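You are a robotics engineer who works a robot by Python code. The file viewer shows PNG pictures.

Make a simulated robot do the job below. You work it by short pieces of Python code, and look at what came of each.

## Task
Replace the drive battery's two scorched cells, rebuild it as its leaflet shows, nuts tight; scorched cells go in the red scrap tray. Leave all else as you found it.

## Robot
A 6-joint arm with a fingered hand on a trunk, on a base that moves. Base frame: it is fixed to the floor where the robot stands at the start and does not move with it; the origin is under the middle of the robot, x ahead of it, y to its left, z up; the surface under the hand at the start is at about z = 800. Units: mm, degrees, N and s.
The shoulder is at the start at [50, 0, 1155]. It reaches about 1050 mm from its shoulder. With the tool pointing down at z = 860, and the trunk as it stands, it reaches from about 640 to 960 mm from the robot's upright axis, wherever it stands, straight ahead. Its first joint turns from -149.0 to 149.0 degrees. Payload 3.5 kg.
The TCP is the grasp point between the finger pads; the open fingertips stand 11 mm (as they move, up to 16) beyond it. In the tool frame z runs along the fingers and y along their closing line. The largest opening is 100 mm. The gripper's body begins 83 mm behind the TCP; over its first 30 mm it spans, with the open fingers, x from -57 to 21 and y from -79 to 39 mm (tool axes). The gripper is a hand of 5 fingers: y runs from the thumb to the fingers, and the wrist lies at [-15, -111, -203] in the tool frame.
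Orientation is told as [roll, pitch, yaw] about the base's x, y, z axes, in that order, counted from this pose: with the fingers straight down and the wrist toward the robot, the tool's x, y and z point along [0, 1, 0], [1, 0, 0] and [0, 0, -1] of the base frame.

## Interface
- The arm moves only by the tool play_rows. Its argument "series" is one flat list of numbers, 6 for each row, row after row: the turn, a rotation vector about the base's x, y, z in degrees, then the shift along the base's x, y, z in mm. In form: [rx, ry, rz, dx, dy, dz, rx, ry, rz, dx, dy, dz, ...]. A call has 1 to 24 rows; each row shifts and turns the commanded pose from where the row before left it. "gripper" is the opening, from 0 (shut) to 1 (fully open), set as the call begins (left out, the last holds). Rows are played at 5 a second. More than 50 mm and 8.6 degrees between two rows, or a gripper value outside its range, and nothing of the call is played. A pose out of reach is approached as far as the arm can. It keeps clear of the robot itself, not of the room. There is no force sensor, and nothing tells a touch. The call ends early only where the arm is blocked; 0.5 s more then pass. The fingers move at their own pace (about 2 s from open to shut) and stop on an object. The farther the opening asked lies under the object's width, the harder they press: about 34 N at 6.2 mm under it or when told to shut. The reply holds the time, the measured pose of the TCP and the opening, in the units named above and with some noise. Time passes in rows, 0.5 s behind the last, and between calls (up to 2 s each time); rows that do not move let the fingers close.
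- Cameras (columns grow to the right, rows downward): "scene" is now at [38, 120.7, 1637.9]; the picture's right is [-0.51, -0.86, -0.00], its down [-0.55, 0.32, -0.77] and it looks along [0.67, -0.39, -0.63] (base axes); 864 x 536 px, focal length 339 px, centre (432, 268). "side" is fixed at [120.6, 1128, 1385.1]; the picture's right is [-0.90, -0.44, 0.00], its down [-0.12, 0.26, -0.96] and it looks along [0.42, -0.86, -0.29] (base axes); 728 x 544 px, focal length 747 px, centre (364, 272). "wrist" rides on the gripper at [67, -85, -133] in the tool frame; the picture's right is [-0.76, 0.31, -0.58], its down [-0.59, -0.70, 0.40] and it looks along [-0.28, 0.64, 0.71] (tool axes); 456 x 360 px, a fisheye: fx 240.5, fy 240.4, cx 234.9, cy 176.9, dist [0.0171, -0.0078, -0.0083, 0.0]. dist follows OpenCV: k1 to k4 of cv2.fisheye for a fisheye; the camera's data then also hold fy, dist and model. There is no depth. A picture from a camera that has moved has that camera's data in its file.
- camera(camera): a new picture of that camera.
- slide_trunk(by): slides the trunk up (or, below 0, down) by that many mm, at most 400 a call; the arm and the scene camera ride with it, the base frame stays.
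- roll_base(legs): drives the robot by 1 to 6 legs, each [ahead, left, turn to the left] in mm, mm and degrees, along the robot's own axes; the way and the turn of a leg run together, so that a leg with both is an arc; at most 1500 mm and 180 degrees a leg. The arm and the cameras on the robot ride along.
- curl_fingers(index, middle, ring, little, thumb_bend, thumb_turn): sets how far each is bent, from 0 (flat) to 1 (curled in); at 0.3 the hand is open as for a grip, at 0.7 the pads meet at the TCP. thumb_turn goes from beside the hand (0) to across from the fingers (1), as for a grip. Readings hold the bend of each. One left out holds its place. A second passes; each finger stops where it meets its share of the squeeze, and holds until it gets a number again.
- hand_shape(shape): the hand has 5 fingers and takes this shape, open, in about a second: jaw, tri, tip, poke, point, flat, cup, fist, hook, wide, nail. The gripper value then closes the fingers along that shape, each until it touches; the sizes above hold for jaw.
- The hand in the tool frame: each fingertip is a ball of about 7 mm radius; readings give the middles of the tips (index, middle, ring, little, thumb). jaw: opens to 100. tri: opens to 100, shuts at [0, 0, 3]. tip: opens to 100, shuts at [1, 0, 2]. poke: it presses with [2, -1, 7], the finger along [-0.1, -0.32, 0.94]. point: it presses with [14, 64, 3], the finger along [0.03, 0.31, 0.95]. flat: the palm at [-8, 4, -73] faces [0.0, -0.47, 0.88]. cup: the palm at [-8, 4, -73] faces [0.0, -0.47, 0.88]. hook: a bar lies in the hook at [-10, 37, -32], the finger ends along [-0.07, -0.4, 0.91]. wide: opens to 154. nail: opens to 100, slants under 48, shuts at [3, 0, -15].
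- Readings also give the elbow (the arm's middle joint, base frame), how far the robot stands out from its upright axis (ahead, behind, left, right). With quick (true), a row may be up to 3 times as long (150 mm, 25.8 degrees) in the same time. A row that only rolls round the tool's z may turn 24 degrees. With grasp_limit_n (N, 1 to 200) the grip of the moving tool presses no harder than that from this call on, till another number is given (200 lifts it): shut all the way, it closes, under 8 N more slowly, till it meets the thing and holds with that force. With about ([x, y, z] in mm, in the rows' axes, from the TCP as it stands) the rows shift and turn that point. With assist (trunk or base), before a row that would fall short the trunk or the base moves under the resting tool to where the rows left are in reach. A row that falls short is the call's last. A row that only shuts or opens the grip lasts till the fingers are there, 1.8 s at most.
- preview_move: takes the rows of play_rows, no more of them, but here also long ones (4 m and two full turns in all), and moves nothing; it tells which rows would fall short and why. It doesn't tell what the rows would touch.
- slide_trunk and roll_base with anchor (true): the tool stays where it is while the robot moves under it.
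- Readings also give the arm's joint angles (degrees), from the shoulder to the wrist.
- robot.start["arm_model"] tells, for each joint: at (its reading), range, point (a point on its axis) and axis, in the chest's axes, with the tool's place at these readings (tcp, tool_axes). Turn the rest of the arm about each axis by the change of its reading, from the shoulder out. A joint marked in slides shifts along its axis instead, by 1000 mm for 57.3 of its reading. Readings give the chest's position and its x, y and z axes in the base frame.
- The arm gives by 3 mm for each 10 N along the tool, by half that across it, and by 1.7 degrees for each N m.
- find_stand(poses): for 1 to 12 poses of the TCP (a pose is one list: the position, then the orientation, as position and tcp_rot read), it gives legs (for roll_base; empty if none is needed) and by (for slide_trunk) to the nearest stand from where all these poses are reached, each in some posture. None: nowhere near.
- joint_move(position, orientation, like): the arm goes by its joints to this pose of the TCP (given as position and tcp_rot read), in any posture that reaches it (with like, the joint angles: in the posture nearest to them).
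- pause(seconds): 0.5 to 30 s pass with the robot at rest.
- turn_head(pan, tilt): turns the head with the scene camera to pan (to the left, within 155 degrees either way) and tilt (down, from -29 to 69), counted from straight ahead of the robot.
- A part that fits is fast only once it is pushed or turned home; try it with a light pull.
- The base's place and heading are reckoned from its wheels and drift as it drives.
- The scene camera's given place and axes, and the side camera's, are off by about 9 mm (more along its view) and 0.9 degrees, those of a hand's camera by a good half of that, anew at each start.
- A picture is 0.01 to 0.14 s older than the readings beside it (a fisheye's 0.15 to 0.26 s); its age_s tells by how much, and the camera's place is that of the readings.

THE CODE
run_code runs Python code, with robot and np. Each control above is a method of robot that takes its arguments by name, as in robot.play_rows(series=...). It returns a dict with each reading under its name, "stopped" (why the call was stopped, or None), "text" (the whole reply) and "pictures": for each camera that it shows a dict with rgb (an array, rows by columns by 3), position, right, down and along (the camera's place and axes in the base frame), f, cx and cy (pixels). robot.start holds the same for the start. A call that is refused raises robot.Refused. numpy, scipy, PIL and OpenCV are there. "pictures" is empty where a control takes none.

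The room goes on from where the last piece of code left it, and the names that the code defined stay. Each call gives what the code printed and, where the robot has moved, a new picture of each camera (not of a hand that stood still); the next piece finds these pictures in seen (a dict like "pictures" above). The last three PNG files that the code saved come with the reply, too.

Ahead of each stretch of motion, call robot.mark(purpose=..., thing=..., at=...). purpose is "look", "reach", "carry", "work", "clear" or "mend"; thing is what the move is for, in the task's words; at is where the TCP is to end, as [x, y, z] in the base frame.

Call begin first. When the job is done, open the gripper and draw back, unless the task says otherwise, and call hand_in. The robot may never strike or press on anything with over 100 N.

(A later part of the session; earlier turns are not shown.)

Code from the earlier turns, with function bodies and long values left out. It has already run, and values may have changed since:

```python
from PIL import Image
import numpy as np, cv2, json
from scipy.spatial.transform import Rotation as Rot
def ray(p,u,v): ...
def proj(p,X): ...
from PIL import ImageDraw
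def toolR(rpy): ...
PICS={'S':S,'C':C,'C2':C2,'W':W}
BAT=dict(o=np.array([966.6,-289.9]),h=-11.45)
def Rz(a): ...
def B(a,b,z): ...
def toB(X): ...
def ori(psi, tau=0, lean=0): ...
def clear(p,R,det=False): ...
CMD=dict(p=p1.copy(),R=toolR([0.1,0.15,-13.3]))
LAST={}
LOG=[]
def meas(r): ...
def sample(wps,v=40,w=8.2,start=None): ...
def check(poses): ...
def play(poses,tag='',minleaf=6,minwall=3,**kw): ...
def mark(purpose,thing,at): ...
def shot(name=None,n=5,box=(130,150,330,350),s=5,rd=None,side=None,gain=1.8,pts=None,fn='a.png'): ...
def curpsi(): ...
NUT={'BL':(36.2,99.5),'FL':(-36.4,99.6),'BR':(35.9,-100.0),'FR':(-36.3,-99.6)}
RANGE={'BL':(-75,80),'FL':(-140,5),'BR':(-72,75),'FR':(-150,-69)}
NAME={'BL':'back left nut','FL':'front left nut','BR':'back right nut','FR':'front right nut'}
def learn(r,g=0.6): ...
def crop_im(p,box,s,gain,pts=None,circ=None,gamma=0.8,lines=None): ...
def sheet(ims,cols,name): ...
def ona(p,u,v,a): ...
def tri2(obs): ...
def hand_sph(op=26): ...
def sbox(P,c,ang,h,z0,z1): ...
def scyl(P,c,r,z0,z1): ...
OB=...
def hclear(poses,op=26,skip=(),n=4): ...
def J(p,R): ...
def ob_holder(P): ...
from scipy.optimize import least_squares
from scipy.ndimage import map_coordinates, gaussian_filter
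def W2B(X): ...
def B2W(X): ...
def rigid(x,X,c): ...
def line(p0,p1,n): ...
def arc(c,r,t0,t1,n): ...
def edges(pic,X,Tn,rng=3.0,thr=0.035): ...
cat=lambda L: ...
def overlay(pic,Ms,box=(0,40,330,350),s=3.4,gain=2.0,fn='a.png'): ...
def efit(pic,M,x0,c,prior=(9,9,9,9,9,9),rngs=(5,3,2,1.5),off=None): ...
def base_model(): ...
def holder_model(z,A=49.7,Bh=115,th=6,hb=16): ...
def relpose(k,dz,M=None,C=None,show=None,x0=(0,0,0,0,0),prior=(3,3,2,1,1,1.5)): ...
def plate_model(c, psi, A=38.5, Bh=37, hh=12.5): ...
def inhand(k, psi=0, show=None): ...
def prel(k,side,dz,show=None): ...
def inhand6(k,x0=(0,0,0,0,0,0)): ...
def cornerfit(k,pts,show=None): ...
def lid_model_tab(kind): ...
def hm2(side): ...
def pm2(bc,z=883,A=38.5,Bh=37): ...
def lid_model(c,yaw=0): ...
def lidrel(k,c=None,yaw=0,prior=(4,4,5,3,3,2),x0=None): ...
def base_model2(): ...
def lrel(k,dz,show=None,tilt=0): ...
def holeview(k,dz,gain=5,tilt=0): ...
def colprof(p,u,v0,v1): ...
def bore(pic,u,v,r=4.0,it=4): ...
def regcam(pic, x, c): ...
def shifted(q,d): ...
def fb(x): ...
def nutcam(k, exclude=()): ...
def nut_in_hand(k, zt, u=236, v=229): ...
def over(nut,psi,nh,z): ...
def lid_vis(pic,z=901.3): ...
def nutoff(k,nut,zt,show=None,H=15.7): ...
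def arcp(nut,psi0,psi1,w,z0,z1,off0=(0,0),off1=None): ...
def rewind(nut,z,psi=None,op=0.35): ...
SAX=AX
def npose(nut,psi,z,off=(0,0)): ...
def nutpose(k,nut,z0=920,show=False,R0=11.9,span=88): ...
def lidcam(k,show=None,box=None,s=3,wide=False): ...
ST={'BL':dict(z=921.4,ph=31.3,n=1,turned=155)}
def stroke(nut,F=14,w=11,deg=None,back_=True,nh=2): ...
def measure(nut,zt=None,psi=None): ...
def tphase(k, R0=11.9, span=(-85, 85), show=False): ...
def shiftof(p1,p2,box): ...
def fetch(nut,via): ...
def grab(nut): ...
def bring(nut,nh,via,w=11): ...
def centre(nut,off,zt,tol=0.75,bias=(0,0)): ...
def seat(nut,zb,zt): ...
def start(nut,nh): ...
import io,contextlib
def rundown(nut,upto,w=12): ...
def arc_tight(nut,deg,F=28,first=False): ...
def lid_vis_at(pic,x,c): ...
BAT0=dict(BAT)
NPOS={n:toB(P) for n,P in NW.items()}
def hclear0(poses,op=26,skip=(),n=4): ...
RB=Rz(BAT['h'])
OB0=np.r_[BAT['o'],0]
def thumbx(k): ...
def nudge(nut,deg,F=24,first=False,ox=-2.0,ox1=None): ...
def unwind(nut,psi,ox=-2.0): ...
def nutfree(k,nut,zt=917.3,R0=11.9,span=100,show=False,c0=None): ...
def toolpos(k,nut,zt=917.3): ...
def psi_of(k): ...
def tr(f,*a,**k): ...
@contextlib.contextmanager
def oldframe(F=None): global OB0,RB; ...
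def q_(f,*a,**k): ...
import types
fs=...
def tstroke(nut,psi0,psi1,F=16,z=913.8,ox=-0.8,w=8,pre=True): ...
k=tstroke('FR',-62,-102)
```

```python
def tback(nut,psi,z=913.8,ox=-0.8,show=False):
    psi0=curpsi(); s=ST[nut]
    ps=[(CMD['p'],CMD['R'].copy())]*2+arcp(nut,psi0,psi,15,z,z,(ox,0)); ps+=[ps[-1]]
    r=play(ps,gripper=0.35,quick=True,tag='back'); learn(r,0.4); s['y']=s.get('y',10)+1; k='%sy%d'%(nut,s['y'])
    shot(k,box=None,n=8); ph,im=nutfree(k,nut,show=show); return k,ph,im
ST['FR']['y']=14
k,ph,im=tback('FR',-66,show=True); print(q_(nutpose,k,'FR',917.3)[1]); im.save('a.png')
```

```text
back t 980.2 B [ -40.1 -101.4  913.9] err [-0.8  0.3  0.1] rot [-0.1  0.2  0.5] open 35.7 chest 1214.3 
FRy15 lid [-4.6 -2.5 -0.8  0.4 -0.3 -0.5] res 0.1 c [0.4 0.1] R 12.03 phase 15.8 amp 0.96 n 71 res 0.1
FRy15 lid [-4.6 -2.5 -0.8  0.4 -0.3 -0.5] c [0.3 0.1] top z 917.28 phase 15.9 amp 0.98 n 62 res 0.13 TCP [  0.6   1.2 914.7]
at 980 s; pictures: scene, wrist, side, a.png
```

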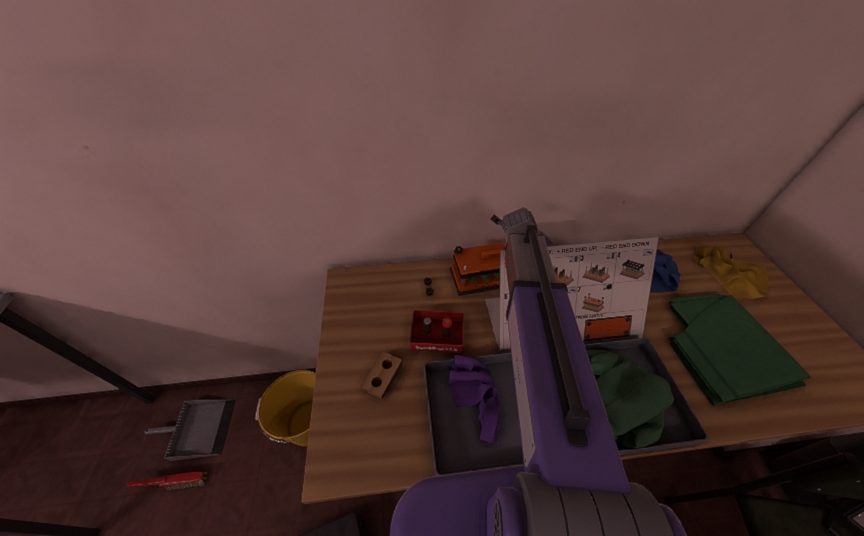

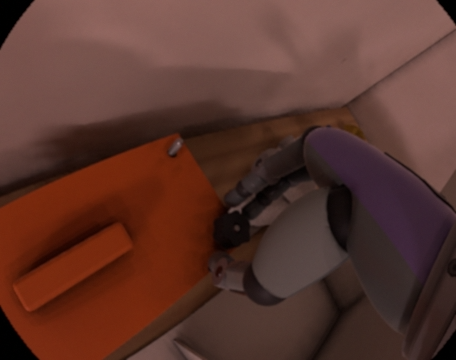

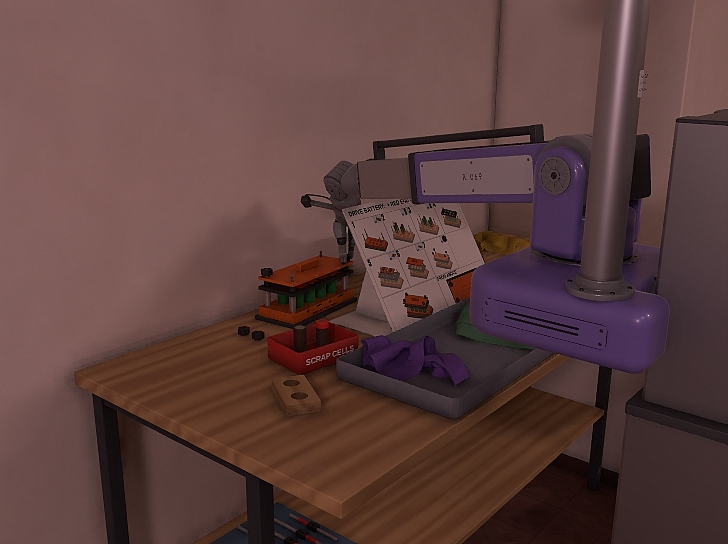

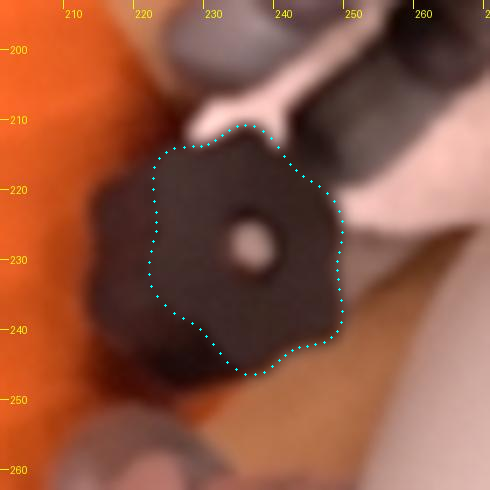

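```python
ST['FR'].update(ph=15.8,turned=1520); SAX['FR']=(-40.0,-102.2)
def tcycle(nut,psi0,psi1,psib,F=17,z=913.8,ox=-0.8,w=9,pre=False):
    s=ST[nut]; k=tstroke(nut,psi0,psi1,F,z,ox,w,pre); k2,ph,im=tback(nut,psib,z,ox)
    adv=(s['ph']-ph+6)%60-6; s['ph']=ph; s['turned']+=adv; print('   ==',nut,'hand',round(psi0-psi1),'advance',round(adv,1),'phase',round(ph,1),'turned',round(s['turned'])); return adv,k,k2
adv,k,k2=tcycle('FR',-66,-114,-66)
sheet([crop_im(PICS[x],(200,190,280,275),6,2.5) for x in ('FRy15',k,k2)],3,'a.png')
```

```text
tight t 983.3 B [-40.4 -98.9 914. ] err [-1.2  3.6  0.2] rot [-0.5  0.3  0.4] open 7.7 chest 1216.5 
FRx12 [8.3, 11.3, 2.7] [-10.3, 8.1, 3.3] [-2.0, -12.8, 3.0] shear, gap [-1.  22.5]
back t 986.2 B [ -39.6 -101.   912.9] err [-0.3  0.9 -0.9] rot [-0.3  0.1  0.5] open 35.6 chest 1215.1 
FRy16 lid [-4.2 -1.  -1.8  0.5 -0.3 -0.6] res 0.12 c [0.2 0.5] R 12.04 phase 5.1 amp 1.08 n 78 res 0.14
   == FR hand 48 advance 10.7 phase 5.1 turned 1531
at 986 s; pictures: scene, wrist, side, a.png
```

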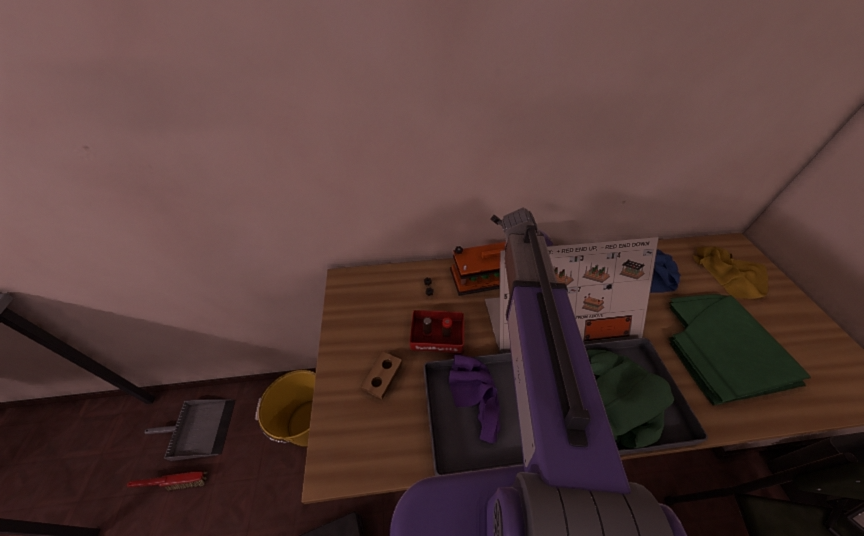

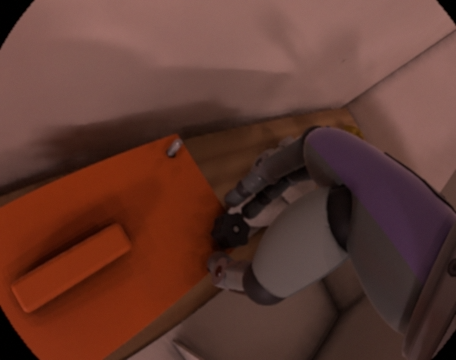

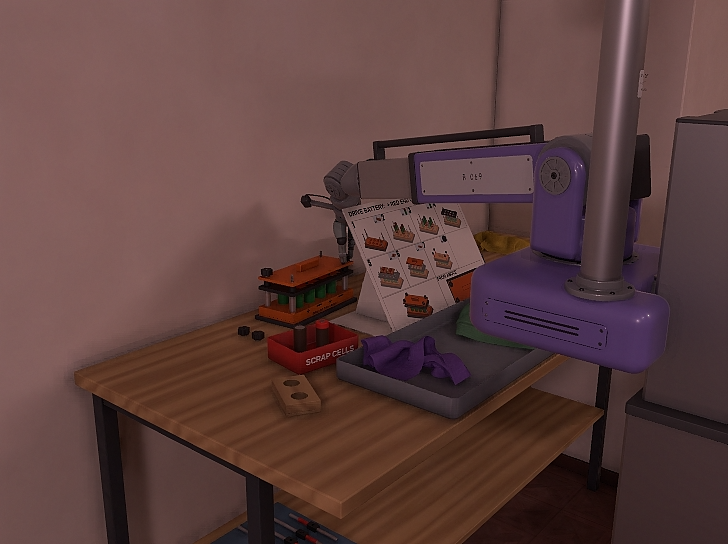

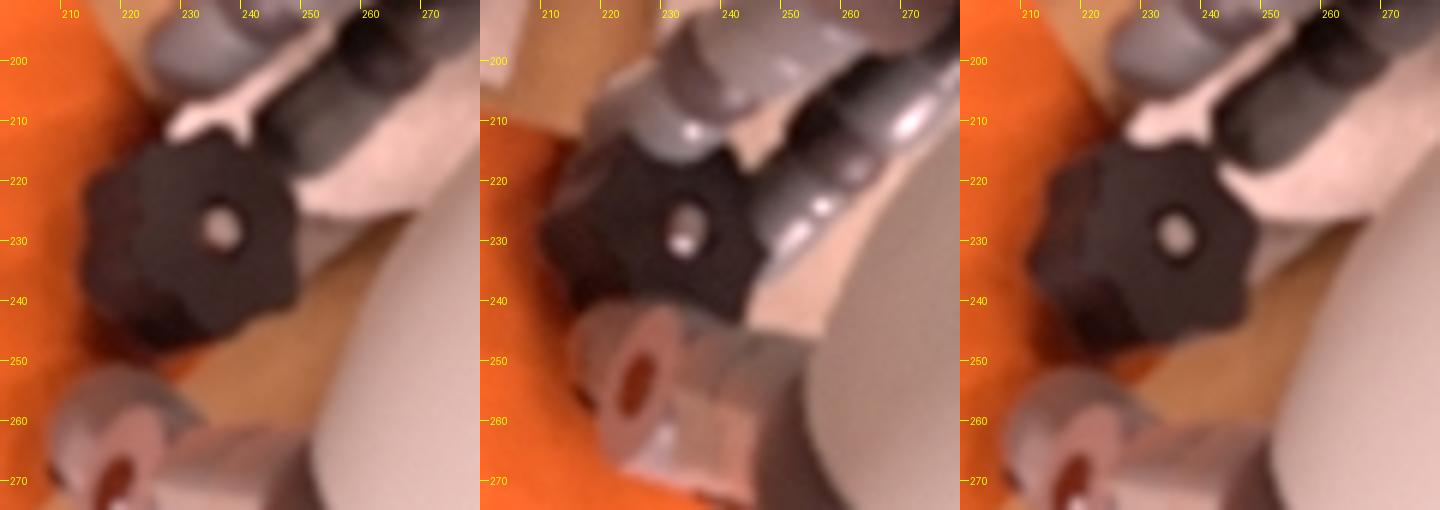

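```python
with oldframe():
    for k in ['W','W1','W2','W3','W4','W5','W6','W7','W8','W9','W10','W11','W12','W13','W14','W15','W16','W17','W18','W19','W20','W21','W22','W23','W24','PFL','W25','W26','W27','PBR','W28','W29','W30','PFR','W31']:
        p=PICS[k]
        if 'rd' in p: print(k,p['rd']['time_s'],toB(meas(p['rd'])[0]).round(1),psi_of(k),p['rd']['opening'])
        else: print(k,'no rd',toB(p['position']).round(0))
```

```text
W no rd [-429. -175. 1259.]
W1 no rd [-247. -270. 1320.]
W2 no rd [ -49.   50. 1181.]
W3 no rd [  64.  205. 1082.]
W4 15.2 [ 36.  100.7 913.6] -72.0 14.5
W5 17.6 [ 36.2 100.7 914.1] -42.4 11.0
W6 22.1 [ 34.7  99.1 914.1] 78.0 12.8
W7 26.4 [ 34.2 100.8 913.9] -71.8 39.2
W8 30.5 [ 35.8  98.3 915.5] 78.1 13.5
W9 38.9 [ 36.3  99.8 915.8] 78.0 13.0
W10 53.6 [ 39.  102.2 919.4] 78.4 0.3
W11 55.9 [ 35.3 100.4 917.2] 78.0 39.5
W12 58.1 [ 36.1 100.  916.1] 78.0 18.4
W13 67.0 [ 35.4 101.  916.5] 78.0 15.0
W14 67.0 [ 35.4 101.  916.5] 78.0 15.0
W15 92.4 [ 35.6 101.4 917.6] 78.1 17.0
W16 93.1 [ 36.   98.3 918.6] 78.1 16.7
W17 110.2 [ 37.8  99.1 923.1] 78.1 17.9
W18 114.1 [ 47.2 198.7 831.2] -65.0 17.7
W19 117.1 [ 48.  200.9 811.5] -64.7 39.2
W20 119.9 [-35.9  98.8 931.3] -134.9 39.2
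W21 126.5 [-38.2 100.4 913.4] -104.7 37.1
W22 131.2 [-41.9  98.  917.2] -105.0 35.9
W23 140.9 [-36.6  98.3 917.2] -105.0 36.0
W24 203.6 [-36.  100.4 923.2] 5.3 17.6
PFL 209.5 [  6.4 199.5 813. ] -64.4 37.0
W25 213.3 [ 35.8 -97.9 930. ] -71.4 37.0
W26 243.0 [  34.9 -101.8  916.1] 75.1 22.4
W27 292.5 [  34.5 -101.4  923.3] 75.1 17.6
PBR 300.3 [-36.  199.9 813.2] -64.8 35.4
W28 304.2 [-36.1 -99.9 930. ] -149.9 35.4
W29 340.9 [ -38.8 -100.5  916.8] -68.0 14.5
W30 416.5 [-37.4 -97.7 922. ] -68.9 17.2
PFR 424.3 [-77.8 200.6 812.7] -65.0 37.3
W31 427.7 [  1.4  -0.1 934.8] 0.0 36.7
at 986 s; pictures: none, as the robot has not moved
```

```python
def nut_uv(k,nut,old=True,z=917.5):
    ctx=oldframe() if old else contextlib.nullcontext()
    with ctx:
        x,c,res=lidcam(k); q=regcam(PICS[k],x,c); h=np.array([np.sign(NUT[nut][0])*36,np.sign(NUT[nut][1])*100.])
        return proj(q,np.array([B(*h,z)]))[0],toB(q['position'])-np.r_[h,z]
items=[('W20','FL',1),('W25','BR',1),('W28','FR',1),('W7','BL',1),('W21','FL',1),('BLdone','BL',1),('FRo8','FR',1),('FRo10','FR',1),('FRo12','FR',1),('FRo14','FR',1),('FRo16','FR',1),('FRy4','FR',0),('FRy14','FR',0),('FRy15','FR',0),('FRy16','FR',0)]
ims=[]
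for k,n,o in items:
    uv,d=nut_uv(k,n,o); u,v=uv.round().astype(int); print(k,uv.round(1),d.round(0),'view',round(np.degrees(np.arctan2(np.hypot(d[0],d[1]),d[2])),1))
    a=PICS[k]['rgb'][v-9:v+9,u-9:u+9].astype(float); a=np.clip((a/120)**0.6*255,0,255).astype(np.uint8)
    im=Image.fromarray(a).resize((252,252),Image.BICUBIC); ImageDraw.Draw(im).text((3,3),k,fill=(255,255,0)); ims.append(im)
sheet(ims,5,'a.png')
```

```text
W20 [223.7 235.7] [106.   9. 146.] view 36.2
W25 [226.6 233.1] [ 39. 100. 144.] view 36.7
W28 [225.8 231.9] [106. -16. 143.] view 36.9
W7 [235.3 227.8] [ 37.  98. 128.] view 39.3
W21 [234.6 227.9] [ 85.  63. 129.] view 39.2
BLdone [223.7 234.7] [-68.  78. 145.] view 35.5
FRo8 [237.4 230.9] [ 38.  97. 127.] view 39.3
FRo10 [235.8 228. ] [ 42.  98. 129.] view 39.6
FRo12 [238.3 231.5] [ 37.  97. 126.] view 39.4
FRo14 [238.2 227.8] [ 34. 100. 127.] view 39.7
FRo16 [237.2 227.7] [ 33. 100. 127.] view 39.7
FRy4 [234.4 228.4] [ 56.  86. 128.] view 38.9
FRy14 [233.6 228.6] [ 32. 103. 131.] view 39.5
FRy15 [237.4 228.6] [ 28. 104. 128.] view 40.0
FRy16 [236.5 229.5] [ 28. 103. 128.] view 39.9
at 986 s; pictures: a.png
```

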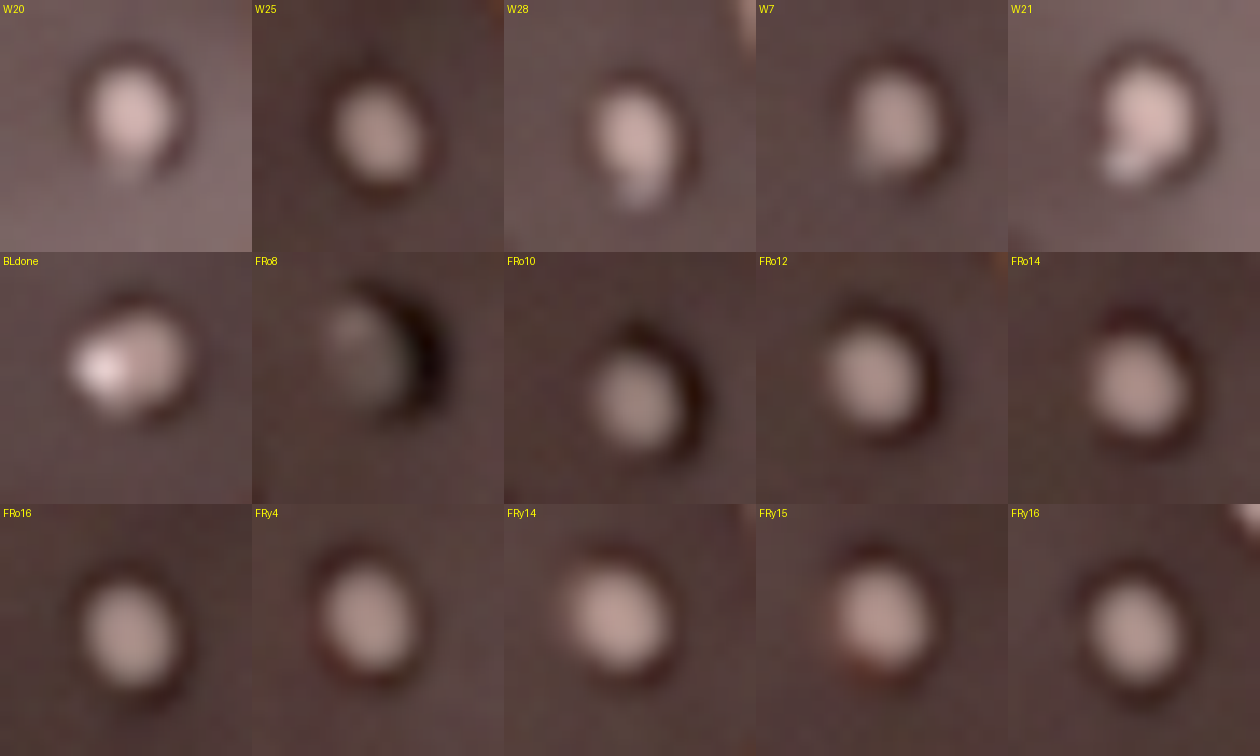

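```python
def depth(k,nut,old=True,R0=12.03,zt=917.5,ret=False):
    ctx=oldframe() if old else contextlib.nullcontext()
    with ctx:
        pic=PICS[k]; x,c,res=lidcam(k); q=regcam(pic,x,c); h=np.array([np.sign(NUT[nut][0])*36,np.sign(NUT[nut][1])*100.])
        cb=toB(q['position']); far=np.arctan2(h[1]-cb[1],h[0]-cb[0]); th=far+np.radians(np.linspace(-100,100,100))
        g=np.sqrt(pic['rgb'].astype(float)[...,0]); rs=np.arange(9.0,15.01,0.1); cen=np.r_[h,zt]; o=np.array(q['position'])
        def bp(uv):
            RAYS=np.array([ray(q,u,v)[1] for u,v in uv]); W=o+RAYS*((zt-o[2])/RAYS[:,2])[:,None]; return ((W-np.r_[BAT['o'],0])@Rz(BAT['h']))[:,:2]
        for it in range(6):
            P=cen+np.stack([np.cos(th)[:,None]*rs,np.sin(th)[:,None]*rs,np.zeros((len(th),len(rs)))],-1); uv=proj(q,B2W(P.reshape(-1,3))).reshape(len(th),len(rs),2)-0.5
            pr=map_coordinates(g,[uv[...,1],uv[...,0]],order=3); gr=gaussian_filter(np.gradient(pr,axis=1),(0,2.5)); i=gr.argmax(1); ok=(i>2)&(i<len(rs)-3)&(gr.max(1)>0.04); E=uv[np.arange(len(th)),i]+0.5
            D0=bp(E[ok])
            def f(y):
                D=D0-y[:2]; a=np.arctan2(D[:,1],D[:,0]); return np.r_[(np.hypot(*D.T)-y[4]-y[2]*np.cos(6*a)-y[3]*np.sin(6*a))/0.15,(y[4]-R0)/0.02]
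            y=least_squares(f,np.r_[cen[:2],0,0,R0],loss='soft_l1').x; cen=np.r_[y[:2],zt]
        # stud tip: edge circle on the far side and the flanks
        G=pic['rgb'].astype(float).sum(2); th2=far+np.radians(np.linspace(-120,120,60)); r2=np.arange(0.8,4.01,0.05); c2=cen.copy()
        for it in range(4):
            P=c2+np.stack([np.cos(th2)[:,None]*r2,np.sin(th2)[:,None]*r2,np.zeros((len(th2),len(r2)))],-1); uv=proj(q,B2W(P.reshape(-1,3))).reshape(len(th2),len(r2),2)-0.5
            pr=map_coordinates(G,[uv[...,1],uv[...,0]],order=3); i=gaussian_filter(np.gradient(pr,axis=1),(0,2)).argmin(1); S=P[np.arange(len(th2)),i][:,:2]
            s=least_squares(lambda s:np.r_[(np.hypot(*(S-s[:2]).T)-s[2])/0.1,(s[2]-2.2)/0.03],np.r_[c2[:2],2.2],loss='soft_l1').x; c2=np.r_[s[:2],zt]
        d=y[:2]-s[:2]; e=np.array([np.cos(far),np.sin(far)]); tv=np.hypot(*(h-cb[:2]))/(cb[2]-zt); ph=np.degrees(np.arctan2(y[3],y[2]))/6%60
        print(k,nut,'dz',round(d@e/tv,2),'side',round(d@[-e[1],e[0]],2),'phase',round(ph,1),'r',s[2].round(2),'n',ok.sum(),'stud off',(s[:2]-h).round(1))
        return d@e/tv
for k,n in [('W20','FL'),('W25','BR'),('W28','FR'),('W7','BL'),('W21','FL'),('W22','FL'),('W23','FL')]: tr(depth,k,n)
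for i in range(7,17): tr(depth,'FRo%d'%i,'FR')
tr(depth,'FRy1','FR')
for k in ['FRy3','FRy4','FRy11','now','FRy13','FRy14','FRy15','FRy16']: tr(depth,k,'FR',False)
for i in range(5,10): tr(depth,'BLo%d'%i,'BL')
tr(depth,'BLdone','BL')
```

```text
W20 FL dz -0.86 side -0.11 phase 30.4 r 2.09 n 100 stud off [-1.  -0.3]
W25 BR dz -0.95 side 0.14 phase 29.6 r 2.2 n 81 stud off [-0.6 -0.1]
W28 FR dz -0.41 side -0.1 phase 30.7 r 2.4 n 100 stud off [0.2 0.9]
W7 BL dz -0.35 side 0.19 phase 15.1 r 2.12 n 87 stud off [-0.5 -0.7]
W21 FL dz -0.28 side -0.39 phase 26.2 r 2.21 n 61 stud off [-1.3 -0.9]
W22 FL dz -0.6 side -0.23 phase 33.3 r 2.1 n 91 stud off [-1.3 -1. ]
W23 FL dz 0.25 side 0.09 phase 44.2 r 2.17 n 99 stud off [-1.5 -1.1]
FRo7 FR dz 1.93 side 0.35 phase 15.4 r 2.22 n 98 stud off [-1.   0.4]
FRo8 FR dz 1.43 side -0.47 phase 44.9 r 2.34 n 90 stud off [1.3 0.1]
FRo9 FR dz 1.21 side -0.07 phase 16.6 r 2.29 n 94 stud off [-1.   0.3]
FRo10 FR dz 0.79 side 0.03 phase 45.9 r 2.08 n 90 stud off [-1.3  0.3]
FRo11 FR dz 0.31 side 0.11 phase 14.4 r 2.0 n 87 stud off [0.4 0. ]
FRo12 FR dz -0.04 side 0.0 phase 46.5 r 2.1 n 90 stud off [0.5 0.2]
FRo13 FR dz -1.17 side -0.49 phase 26.1 r 2.1 n 92 stud off [-0.6  0.1]
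FRo14 FR dz -0.29 side -0.35 phase 12.1 r 2.16 n 85 stud off [-0.5  0.2]
FRo15 FR dz -0.76 side -0.38 phase 46.8 r 2.1 n 88 stud off [-0.5  0.2]
FRo16 FR dz -0.91 side -0.38 phase 22.6 r 2.26 n 88 stud off [-0.4  0.2]
FRy1 FR dz -0.21 side 0.24 phase 38.6 r 2.29 n 90 stud off [ 0.5 -0.3]
FRy3 FR dz -1.25 side -0.02 phase 6.7 r 2.18 n 91 stud off [ 0.4 -0. ]
FRy4 FR dz -0.77 side 0.15 phase 5.7 r 2.23 n 100 stud off [ 1.  -0.3]
FRy11 FR dz -0.76 side -0.04 phase 34.6 r 2.26 n 96 stud off [ 0.4 -0.1]
now FR dz -0.72 side -0.01 phase 34.3 r 2.24 n 95 stud off [ 0.4 -0.1]
FRy13 FR dz -1.03 side -0.01 phase 29.6 r 2.19 n 100 stud off [ 0.5 -0.1]
FRy14 FR dz -0.86 side -0.15 phase 35.7 r 2.24 n 100 stud off [ 0.4 -0.2]
FRy15 FR dz -0.76 side -0.1 phase 15.9 r 2.19 n 88 stud off [ 0.4 -0.3]
FRy16 FR dz -1.07 side -0.35 phase 4.9 r 2.1 n 96 stud off [ 0.3 -0.2]
BLo5 BL dz 0.84 side -0.09 phase 31.6 r 2.18 n 100 stud off [1.  0.8]
BLo6 BL dz 0.44 side 0.04 phase 1.8 r 2.11 n 100 stud off [1.1 0.7]
BLo7 BL dz 0.09 side -0.22 phase 29.1 r 2.07 n 100 stud off [0.9 0.9]
BLo8 BL dz -0.21 side 0.07 phase 59.4 r 2.19 n 96 stud off [0.9 0.5]
BLo9 BL dz -0.76 side -0.22 phase 7.0 r 2.4 n 94 stud off [0.6 0.3]
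BLdone BL dz -0.37 side 0.07 phase 24.6 r 2.15 n 100 stud off [ 1.4 -1.1]
at 986 s; pictures: none, as the robot has not moved
```

```python
def firm(nut,psi0,steps=(14,12,12),F=21,z=913.3,ox=-2.0,lo=None):
    s=ST[nut]; ks=[]
    ps=sample([npose(nut,psi0,z,(ox,0))],v=4,w=8); r=play(ps,tag='set'); psi=psi0
    for j,d in enumerate(steps):
        ps=([npose(nut,psi,z,(ox,0))]*3 if j==0 else [])+arcp(nut,psi,psi-d,7,z,z,(ox,0)); ps+=[ps[-1]]; psi-=d
        r=play(ps,gripper=0.05,grasp_limit_n=F,tag='tight'); s['m']=s.get('m',0)+1; k='%sx%d'%(nut,s['m']); shot(k,box=None,n=4); f=r['fingertips']; tx,gap=thumbx(k)
        ex=(CMD['R'].T@(meas(r)[0]-CMD['p']))[0]; ks.append(k); print(k,round(psi),f[0],f[1],f[4],'shear, gap',round(tx,1),round(gap,1),'pushed x',round(ex,1))
        if tx<-4.5 or tx>3.8 or gap<21.5 or abs(ex)>3.5: break
    return ks
ks=firm('FR',-82)
sheet([crop_im(PICS[x],(200,190,280,275),5,2.5) for x in ['FRy16']+ks],4,'a.png')
```

```text
set t 987.2 B [ -37.8 -102.1  913.6] err [ 0.3 -0.2  0.3] rot [-0.2  0.1  0.5] open 35.6 chest 1215.1 
tight t 989.4 B [ -37.5 -101.9  913.4] err [0.5 0.5 0.1] rot [-0.5  0.2  0.7] open 12.1 chest 1215.1 
FRx13 -96 [9.2, 8.5, 2.7] [-9.3, 11.7, 4.0] [-4.8, -14.4, 1.7] shear, gap -4.7 24.5 pushed x 0.5
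at 989 s; pictures: scene, wrist, side, a.png
```

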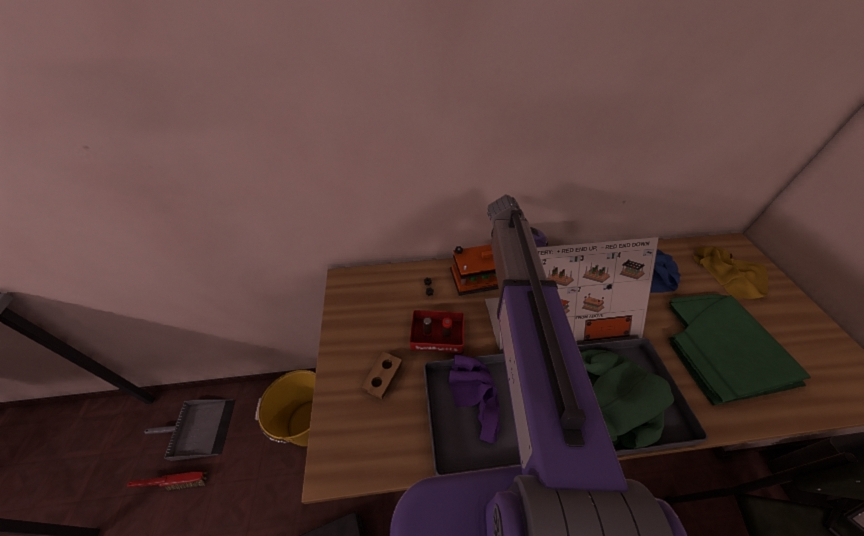

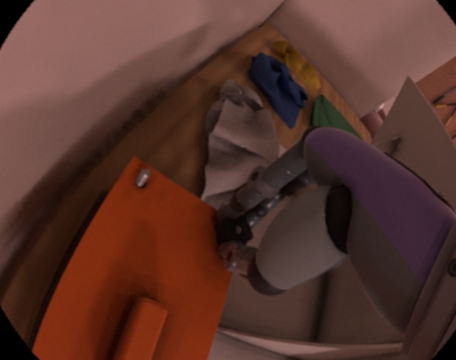

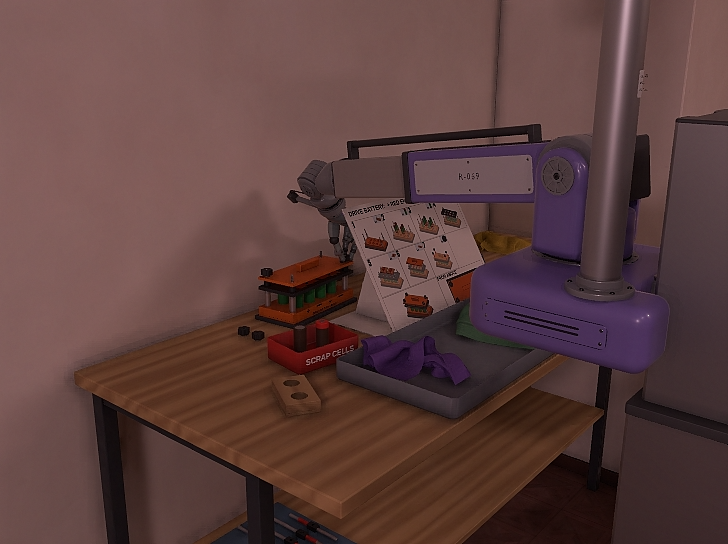

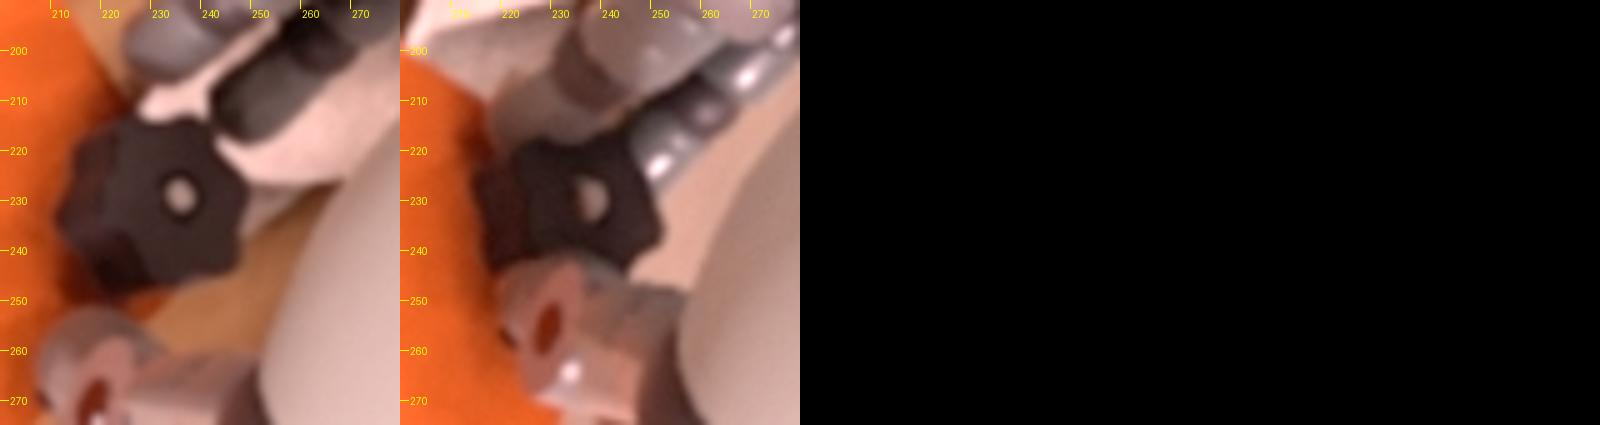

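```python
for k in ['W4','W5','W6','W8','W9','W10','W12','W13']:
    f=PICS[k]['rd']['fingertips']; print(k,f[0],f[1],f[4],np.round(thumbx(k),1))
print(LAST['text'])
sheet([crop_im(PICS[x],(200,190,280,275),5,2.5) for x in ['W4','W5','W6','W7','W20','W21','W22','W23']],4,'a.png')
print([k for c,k in sorted(fs,key=lambda x:int(x[0][4:]))][:110])
```

```text
W4 [9.0, 14.9, 4.0] [-9.9, 14.2, 2.8] [2.4, -16.1, 1.6] [ 2.8 30.6]
W5 [9.6, 13.5, 3.9] [-10.6, 14.6, 3.4] [-1.1, -15.7, 1.7] [-0.6 29.8]
W6 [9.6, 12.5, 2.6] [-5.5, 16.7, 3.0] [-5.1, -16.2, 1.8] [-7.2 30.8]
W8 [8.5, 15.3, 3.7] [-8.7, 13.8, 2.3] [-0.9, -16.5, 1.7] [-0.8 31. ]
W9 [10.1, 13.7, 4.5] [-8.9, 13.8, 3.6] [-4.2, -16.1, 1.8] [-4.8 29.8]
W10 [9.8, 11.5, 3.1] [-6.7, 10.2, 5.2] [-10.9, 6.4, -5.0] [-12.5   4.4]
W12 [8.7, 14.3, 3.2] [-10.1, 15.4, 4.1] [-0.1, -18.8, 2.6] [ 0.6 33.7]
W13 [8.8, 15.0, 3.3] [-9.3, 14.4, 4.6] [0.4, -17.6, 3.2] [ 0.6 32.3]
time_s: 989.4
position: [924.0, -392.7, 913.4]
tcp_rot: [-0.2, -0.5, -101.9]
opening: 12.1
shape: tri
bend: [0.69, 0.66, 1.0, 1.0, 0.65, 1.0]
fingertips: [[9.2, 8.5, 2.7], [-9.3, 11.7, 4.0], [-22.9, -19.3, -54.2], [-31.4, -17.2, -61.0], [-4.8, -14.4, 1.7]]
joint angles: [8.2, 81.6, 0.0, 11.2, -37.9, -77.6, 87.4]
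elbow: [840.1, -244.0, 1133.4]
joints allow a turn about the tool's z of: [70.0, -210.0]
trunk travel left (down, up): [-710.0, 0.0]
robot x, y, heading: [261.7, -21.0, -12.7]
stands out: [812.0, 339.0, 310.0, 310.0]
chest position: [262.3, -19.9, 1215.1]
chest axes: [[0.9732, -0.2301, -0.0009], [0.2301, 0.9732, -0.0006], [0.001, 0.0004, 1.0]]
head pan, tilt: [-6.0, 48.0]
['crop', 'camR', 'ray', 'proj', 'onz', 'tri', 'gcrop', 'toolR', 'avg', 'add', 'cor', 'nt', 'xyz', 'perp', 'ring', 'sq', 'armrings', 'brief', 'BA', 'Rz', 'B', 'toB', 'ori', 'shoulder', 'fk', 'ik', 'clear', 'meas', 'upd', 'rep', 'sample', 'rows_of', 'check', 'play', 'go', 'hold', 'mark', 'dot', 'toolpose', 'addtips', 'sethyp', 'tipsobs', 'T', 'shot', 'topview', 'tv_save', 'resid', 'spin', 'here', 'given', 'curpsi', 'turn', 'zerr', 'strokes', 'zf', 'settle', 'nutangle', 'orbit', 'thumbat', 'roll', 'back', 'unscrew', 'carry_out', 'loosen', 'learn', 't2', 'plate_out', 'side_on_b', 'tipsW', 'crop_im', 'sheet', 'circs', 'hshow', 'onb', 'ona', 'cshow', 'tri2', 'hand_sph', 'sbox', 'scyl', 'hclear', '_hclear', 'J', 'ob_holder', 'W2B', 'B2W', 'rigid', 'line', 'arc', 'edges', 'cat', 'overlay', 'efit', 'holder_model', 'base_model', 'relpose', 'plate_model', 'inhand', 'prel', 'inhand6', 'cornerfit', 'lid_model_tab', 'pm2', 'hm2', 'lid_model', 'lidrel', 'base_model2', 'lrel', 'holeview', 'colprof']
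at 989 s; pictures: a.png
```

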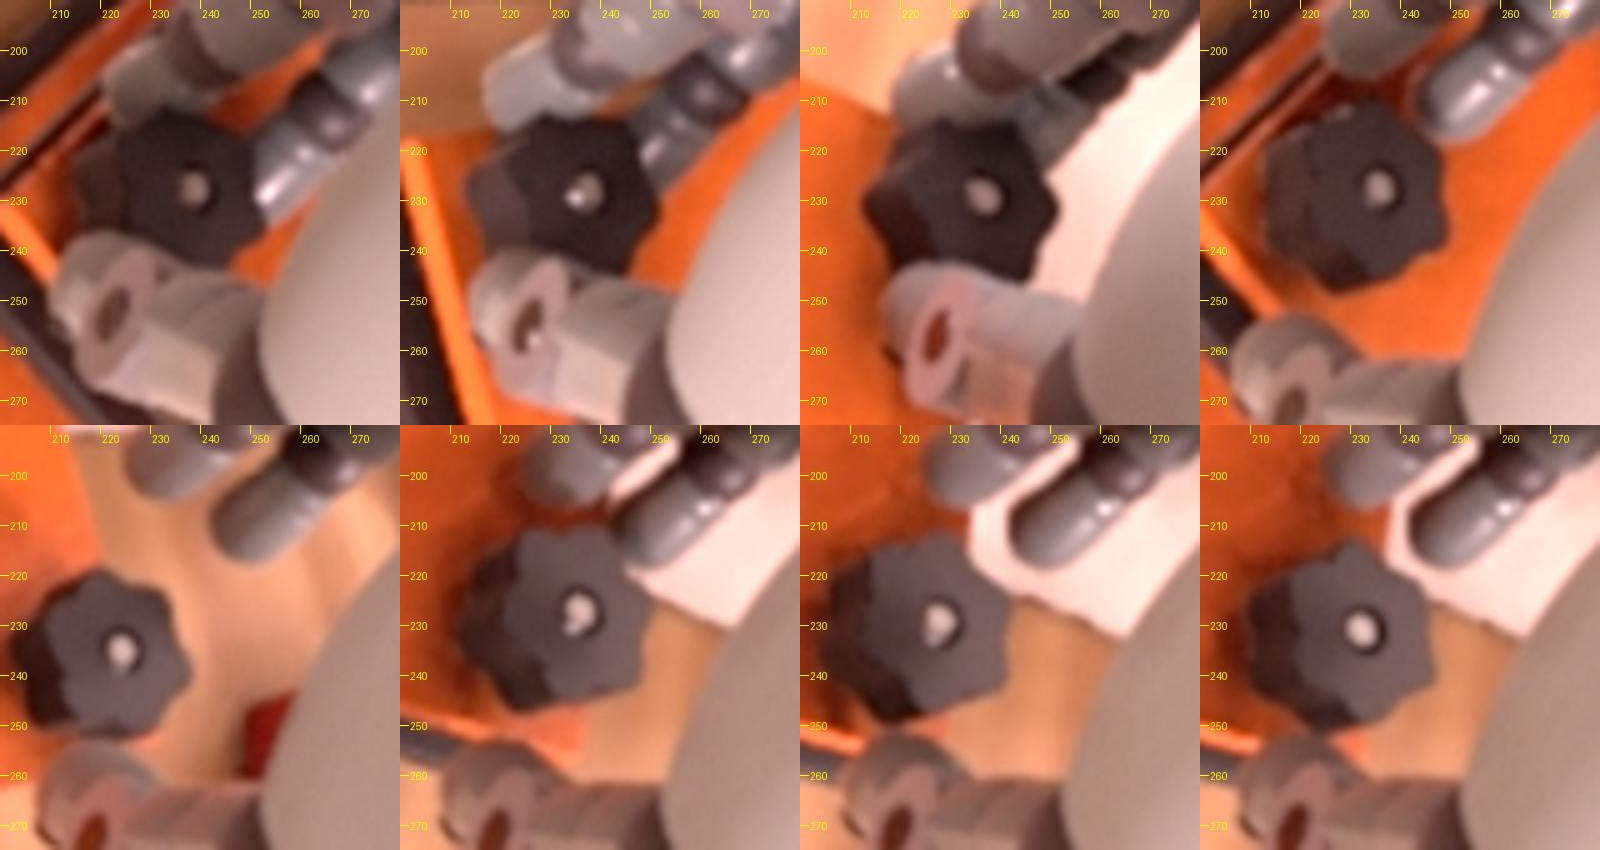

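```python
BAT1=dict(BAT); NW={n:B(*p) for n,p in NPOS.items()}
mark('clear','front right nut',B(-38.5,-102,935))
R=CMD['R'].copy(); p=CMD['p'].copy()
r=play([(p,R),(p+[0,0,0.3],R),(p+[0,0,2],R),(p+[0,0,7],R),(p+[0,0,14],R),(p+[0,0,17],R)],gripper=0.36,tag='open'); print(r['fingertips'])
k='FRdone'; shot(k,box=None,n=8); ph,im=nutfree(k,'FR',show=True); tr(depth,k,'FR',False)
# new battery frame
BAT['o']=B(-2.9,-2.1,0)[:2]; BAT['h']=BAT1['h']-0.6; RB=Rz(BAT['h']); OB0=np.r_[BAT['o'],0]
for n in NPOS: NPOS[n]=toB(NW[n])
print(BAT,NPOS)
for kk in ['FRy15','FRy16','FRdone']: nutfree(kk,'FR')
im.save('a.png')
for n in ('FL','BR'):
    a,b=np.sign(NUT[n][0])*36,np.sign(NUT[n][1])*100
    print(n,[(psi,)+tuple(clear(B(a,b,914),ori(psi))[x] for x in ('leaf','wall','q5')) for psi in ((-150,-145,-140,-10,-5,0,5) if n=='FL' else (-85,-80,-75,-70,-60,-30,0,5,10,15,30,60,75))])
```

```text
open t 992.0 B [ -37.6 -101.1  929.7] err [ 0.4  1.3 -0.6] rot [-0.5  0.1  0.6] open 37.2 chest 1215.1 
[[8.7, 24.6, 3.1], [-9.1, 24.3, 3.6], [-23.3, -15.9, -40.8], [-32.7, -14.5, -47.9], [-0.6, -26.9, 2.9]]
FRdone lid [-4.  -0.2  0.4  0.  -0.2 -0.9] res 0.11 c [0.9 0.1] R 12.14 phase 2.6 amp 1.02 n 80 res 0.11
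FRdone FR dz -0.76 side 0.02 phase 2.8 r 2.27 n 100 stud off [ 0.5 -0.2]
{'o': array([ 969.9 , -297.61]), 'h': np.float64(-7.248699110504299)} {'BL': array([ 55.05, 205.09, 817.46]), 'FL': array([ 14.66, 206.73, 817.46]), 'BR': array([-27.9 , 209.65, 817.46]), 'FR': array([-68.53, 213.56, 817.46])}
FRy15 lid [-0.7 -0.9 -0.8  0.4 -0.2  0.1] res 0.09 c [0.4 0.2] R 12.03 phase 15.7 amp 0.98 n 71 res 0.1
FRy16 lid [-0.2  0.6 -1.8  0.5 -0.3  0. ] res 0.11 c [0.2 0.6] R 12.04 phase 5.2 amp 1.07 n 78 res 0.14
FRdone lid [-0.1  1.4  0.3  0.1 -0.1 -0.3] res 0.1 c [0.9 0.2] R 12.13 phase 2.7 amp 1.01 n 80 res 0.12
FL [(-150, 89, 27, -114), (-145, 88, 27, -112), (-140, 87, 28, -111), (-10, 21, 110, -43), (-5, 14, 112, -43), (0, 8, 109, -43), (5, 3, 105, -45)]
BR [(-85, 31, -5, -73), (-80, 30, 4, -69), (-75, 29, 13, -66), (-70, 28, 22, -63), (-60, 26, 18, -57), (-30, 23, 14, -45), (0, 23, 17, -49), (5, 23, 13, -51), (10, 24, 10, -54), (15, 25, 7, -57), (30, 26, 0, -65), (60, 31, -3, -84), (75, 33, 0, -93)]
at 992 s; pictures: scene, wrist, side, a.png
```

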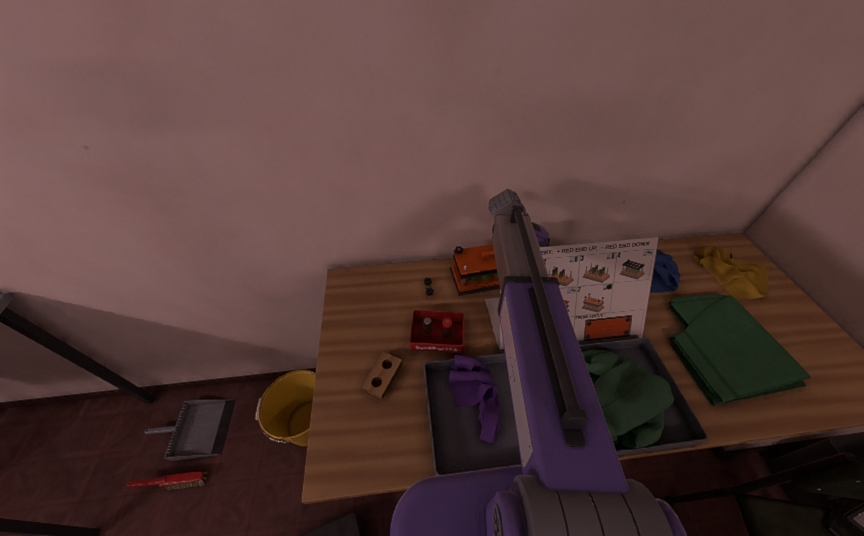

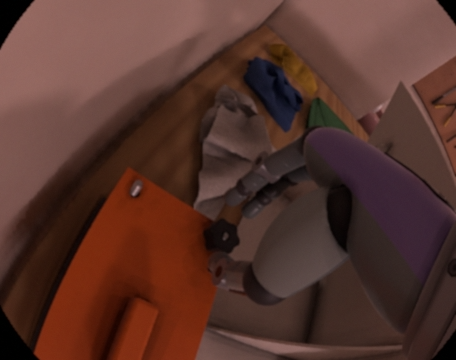

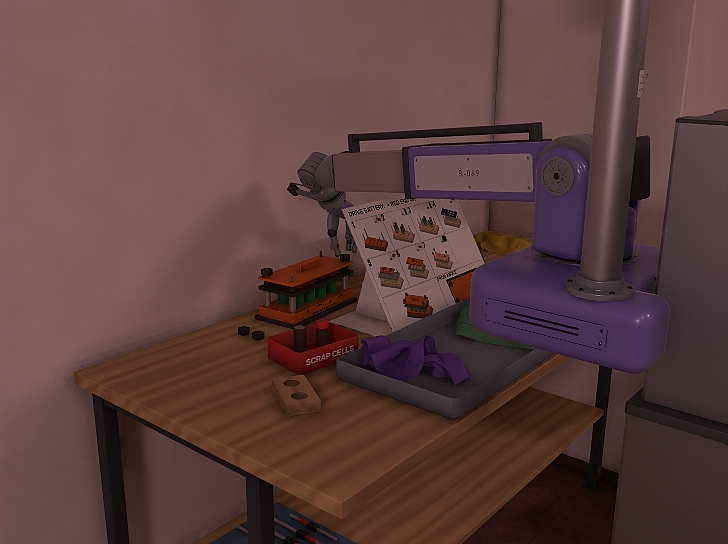

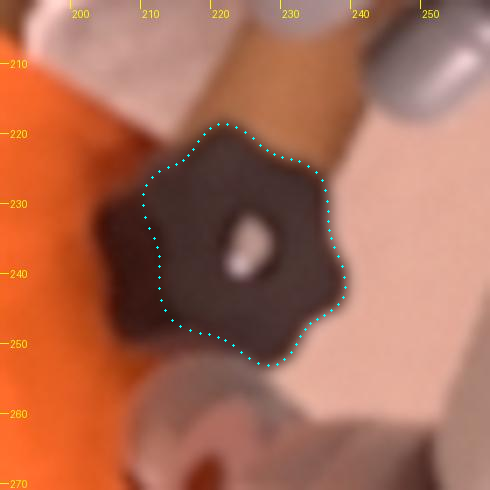

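```python
NUT.update(FL=(-36,100),BR=(36,-100),FR=(-36,-100),BL=(36,100)); SAX.update(FL=(-36,100),BR=(35.8,-100),FR=(-35.8,-100),BL=(36,100)); RANGE.update(FL=(-143,-4),BR=(-76,10))
def fetch(nut,via,psi=-69):
    a,b,_=NPOS[nut]; mark('reach',NAME[nut],B(a,b,813.5))
    wp=via+[(B(a+0.4,b-3,895),ori(psi)),(B(a+0.4,b,838),ori(psi),26),(B(a+0.4,b,821),ori(psi),10),(B(a+0.4,b,813.2),ori(psi),4)]
    ps=sample(wp,w=11); c=check(ps); h=hclear0(ps,36,skip=('nuts','table')); print(c,h); assert h[0][0]>6
    r=play(ps+[ps[-1]],quick=True); k='N'+nut+'b'
    shot(k,box=(120,150,330,360),s=4.5,gain=2.2); return nutcam(k)
print(NAME,OB.keys())
res=fetch('BR',[(B(-37,-88,949),ori(-90),22),(B(-35,20,953),ori(-79)),(B(-31,172,948),ori(-71))])
```

```text
{'BL': 'back left nut', 'FL': 'front left nut', 'BR': 'back right nut', 'FR': 'front right nut'} dict_keys(['table', 'tray', 'block', 'lid', 'nuts', 'base', 'grey', 'scrap', 'studBL', 'studFL', 'studBR', 'studFR', 'cF1', 'cF2', 'cF3', 'cF4', 'cB1', 'cB2', 'cB3', 'cB4'])
{'n': 16, 'leaf': 30, 'wall': 54, 'table': 35, 'ext': (7.7, 10.7), 'q4': 39, 'q5': (-79, -71), 'q6': 94} [(20.9, 'studFR', 21), (22.7, 'studFL', 0), (38.9, 'base', 3), (49.5, 'cF4', 21)]
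 t 995.7 B [-27.8 210.6 814. ] err [-0.3  0.9  0.8] rot [-0.3  0.1  0.6] open 37.2 chest 1214.4 
NBRb ['FL', 'BR'] offset [ 0.61  0.4   0.84  0.01 -0.03  0.  ] real TCP [-27.2 211.  814.8]
at 996 s; pictures: scene, wrist, side, a.png
```

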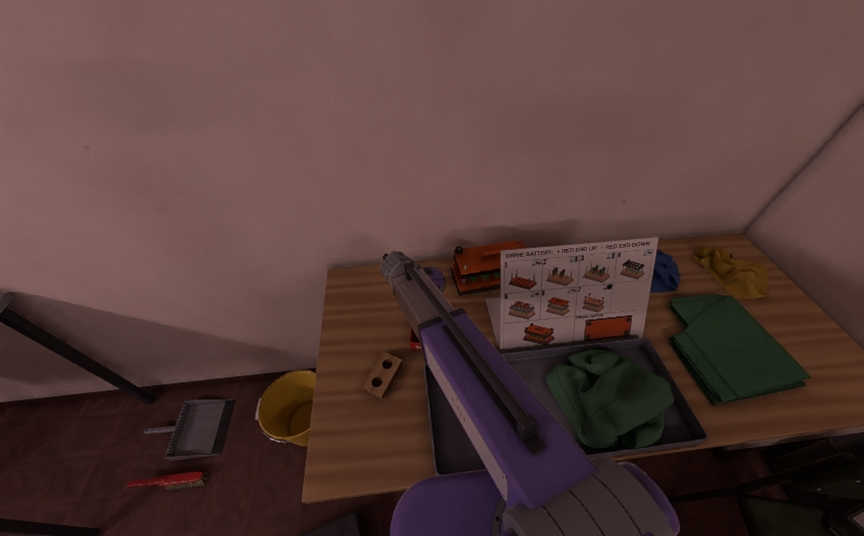

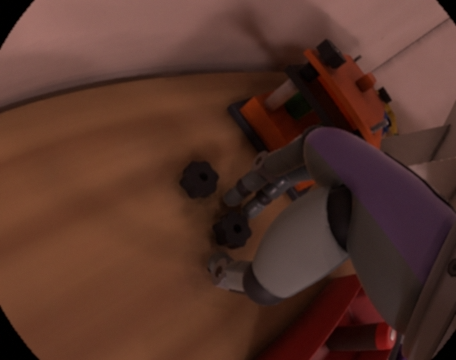

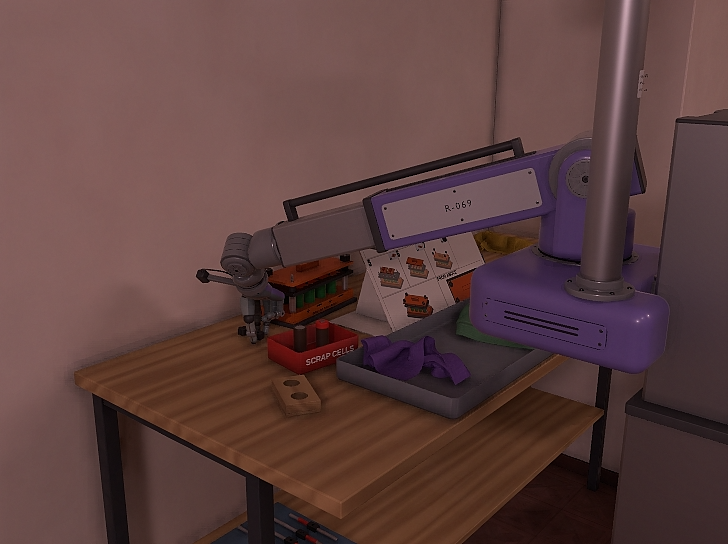

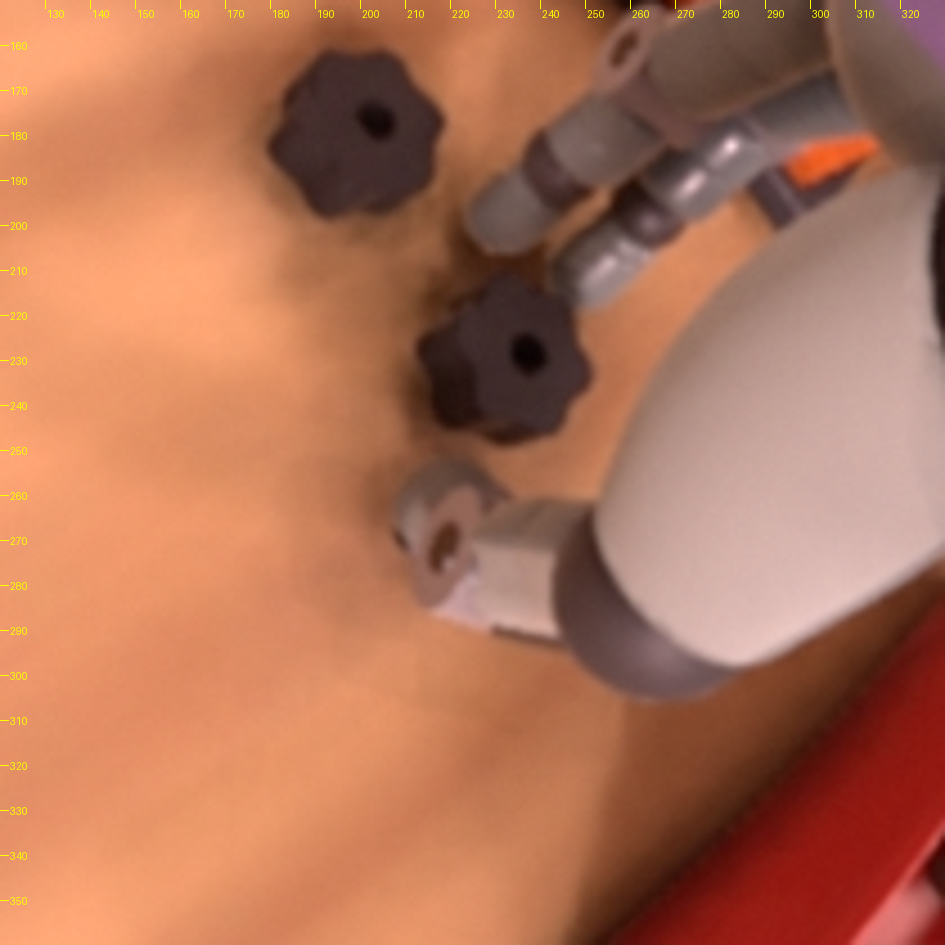

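```python
zt=grab('BR'); print(zt); nh=nut_in_hand('NBRc',zt); print(tphase('NBRc'))
```

```text
t 997.0 B [-27.8 210.6 814. ] err [-0.3  0.9  0.8] rot [-0.3  0.1  0.6] open 19.2 chest 1214.4 
[[9.4, 16.4, 3.9], [-9.2, 14.7, 3.6], [-23.7, -18.0, -45.5], [-31.6, -16.3, -54.2], [1.0, -17.0, 1.7]]
NBRc ['FL'] offset [ 0.43  0.21  0.48  0.01 -0.02  0.01] real TCP [-27.4 210.8 814.5]
-2.9766961344985248
NBRc bore px [237.2 227.3] in tool [-0.57  1.64] -3.0 con 0.87
(np.float64(41.87745650776634), np.float64(1.013592422017742), array([ 1.45, -0.03]), 65)
at 997 s; pictures: scene, wrist, side, b.png
```

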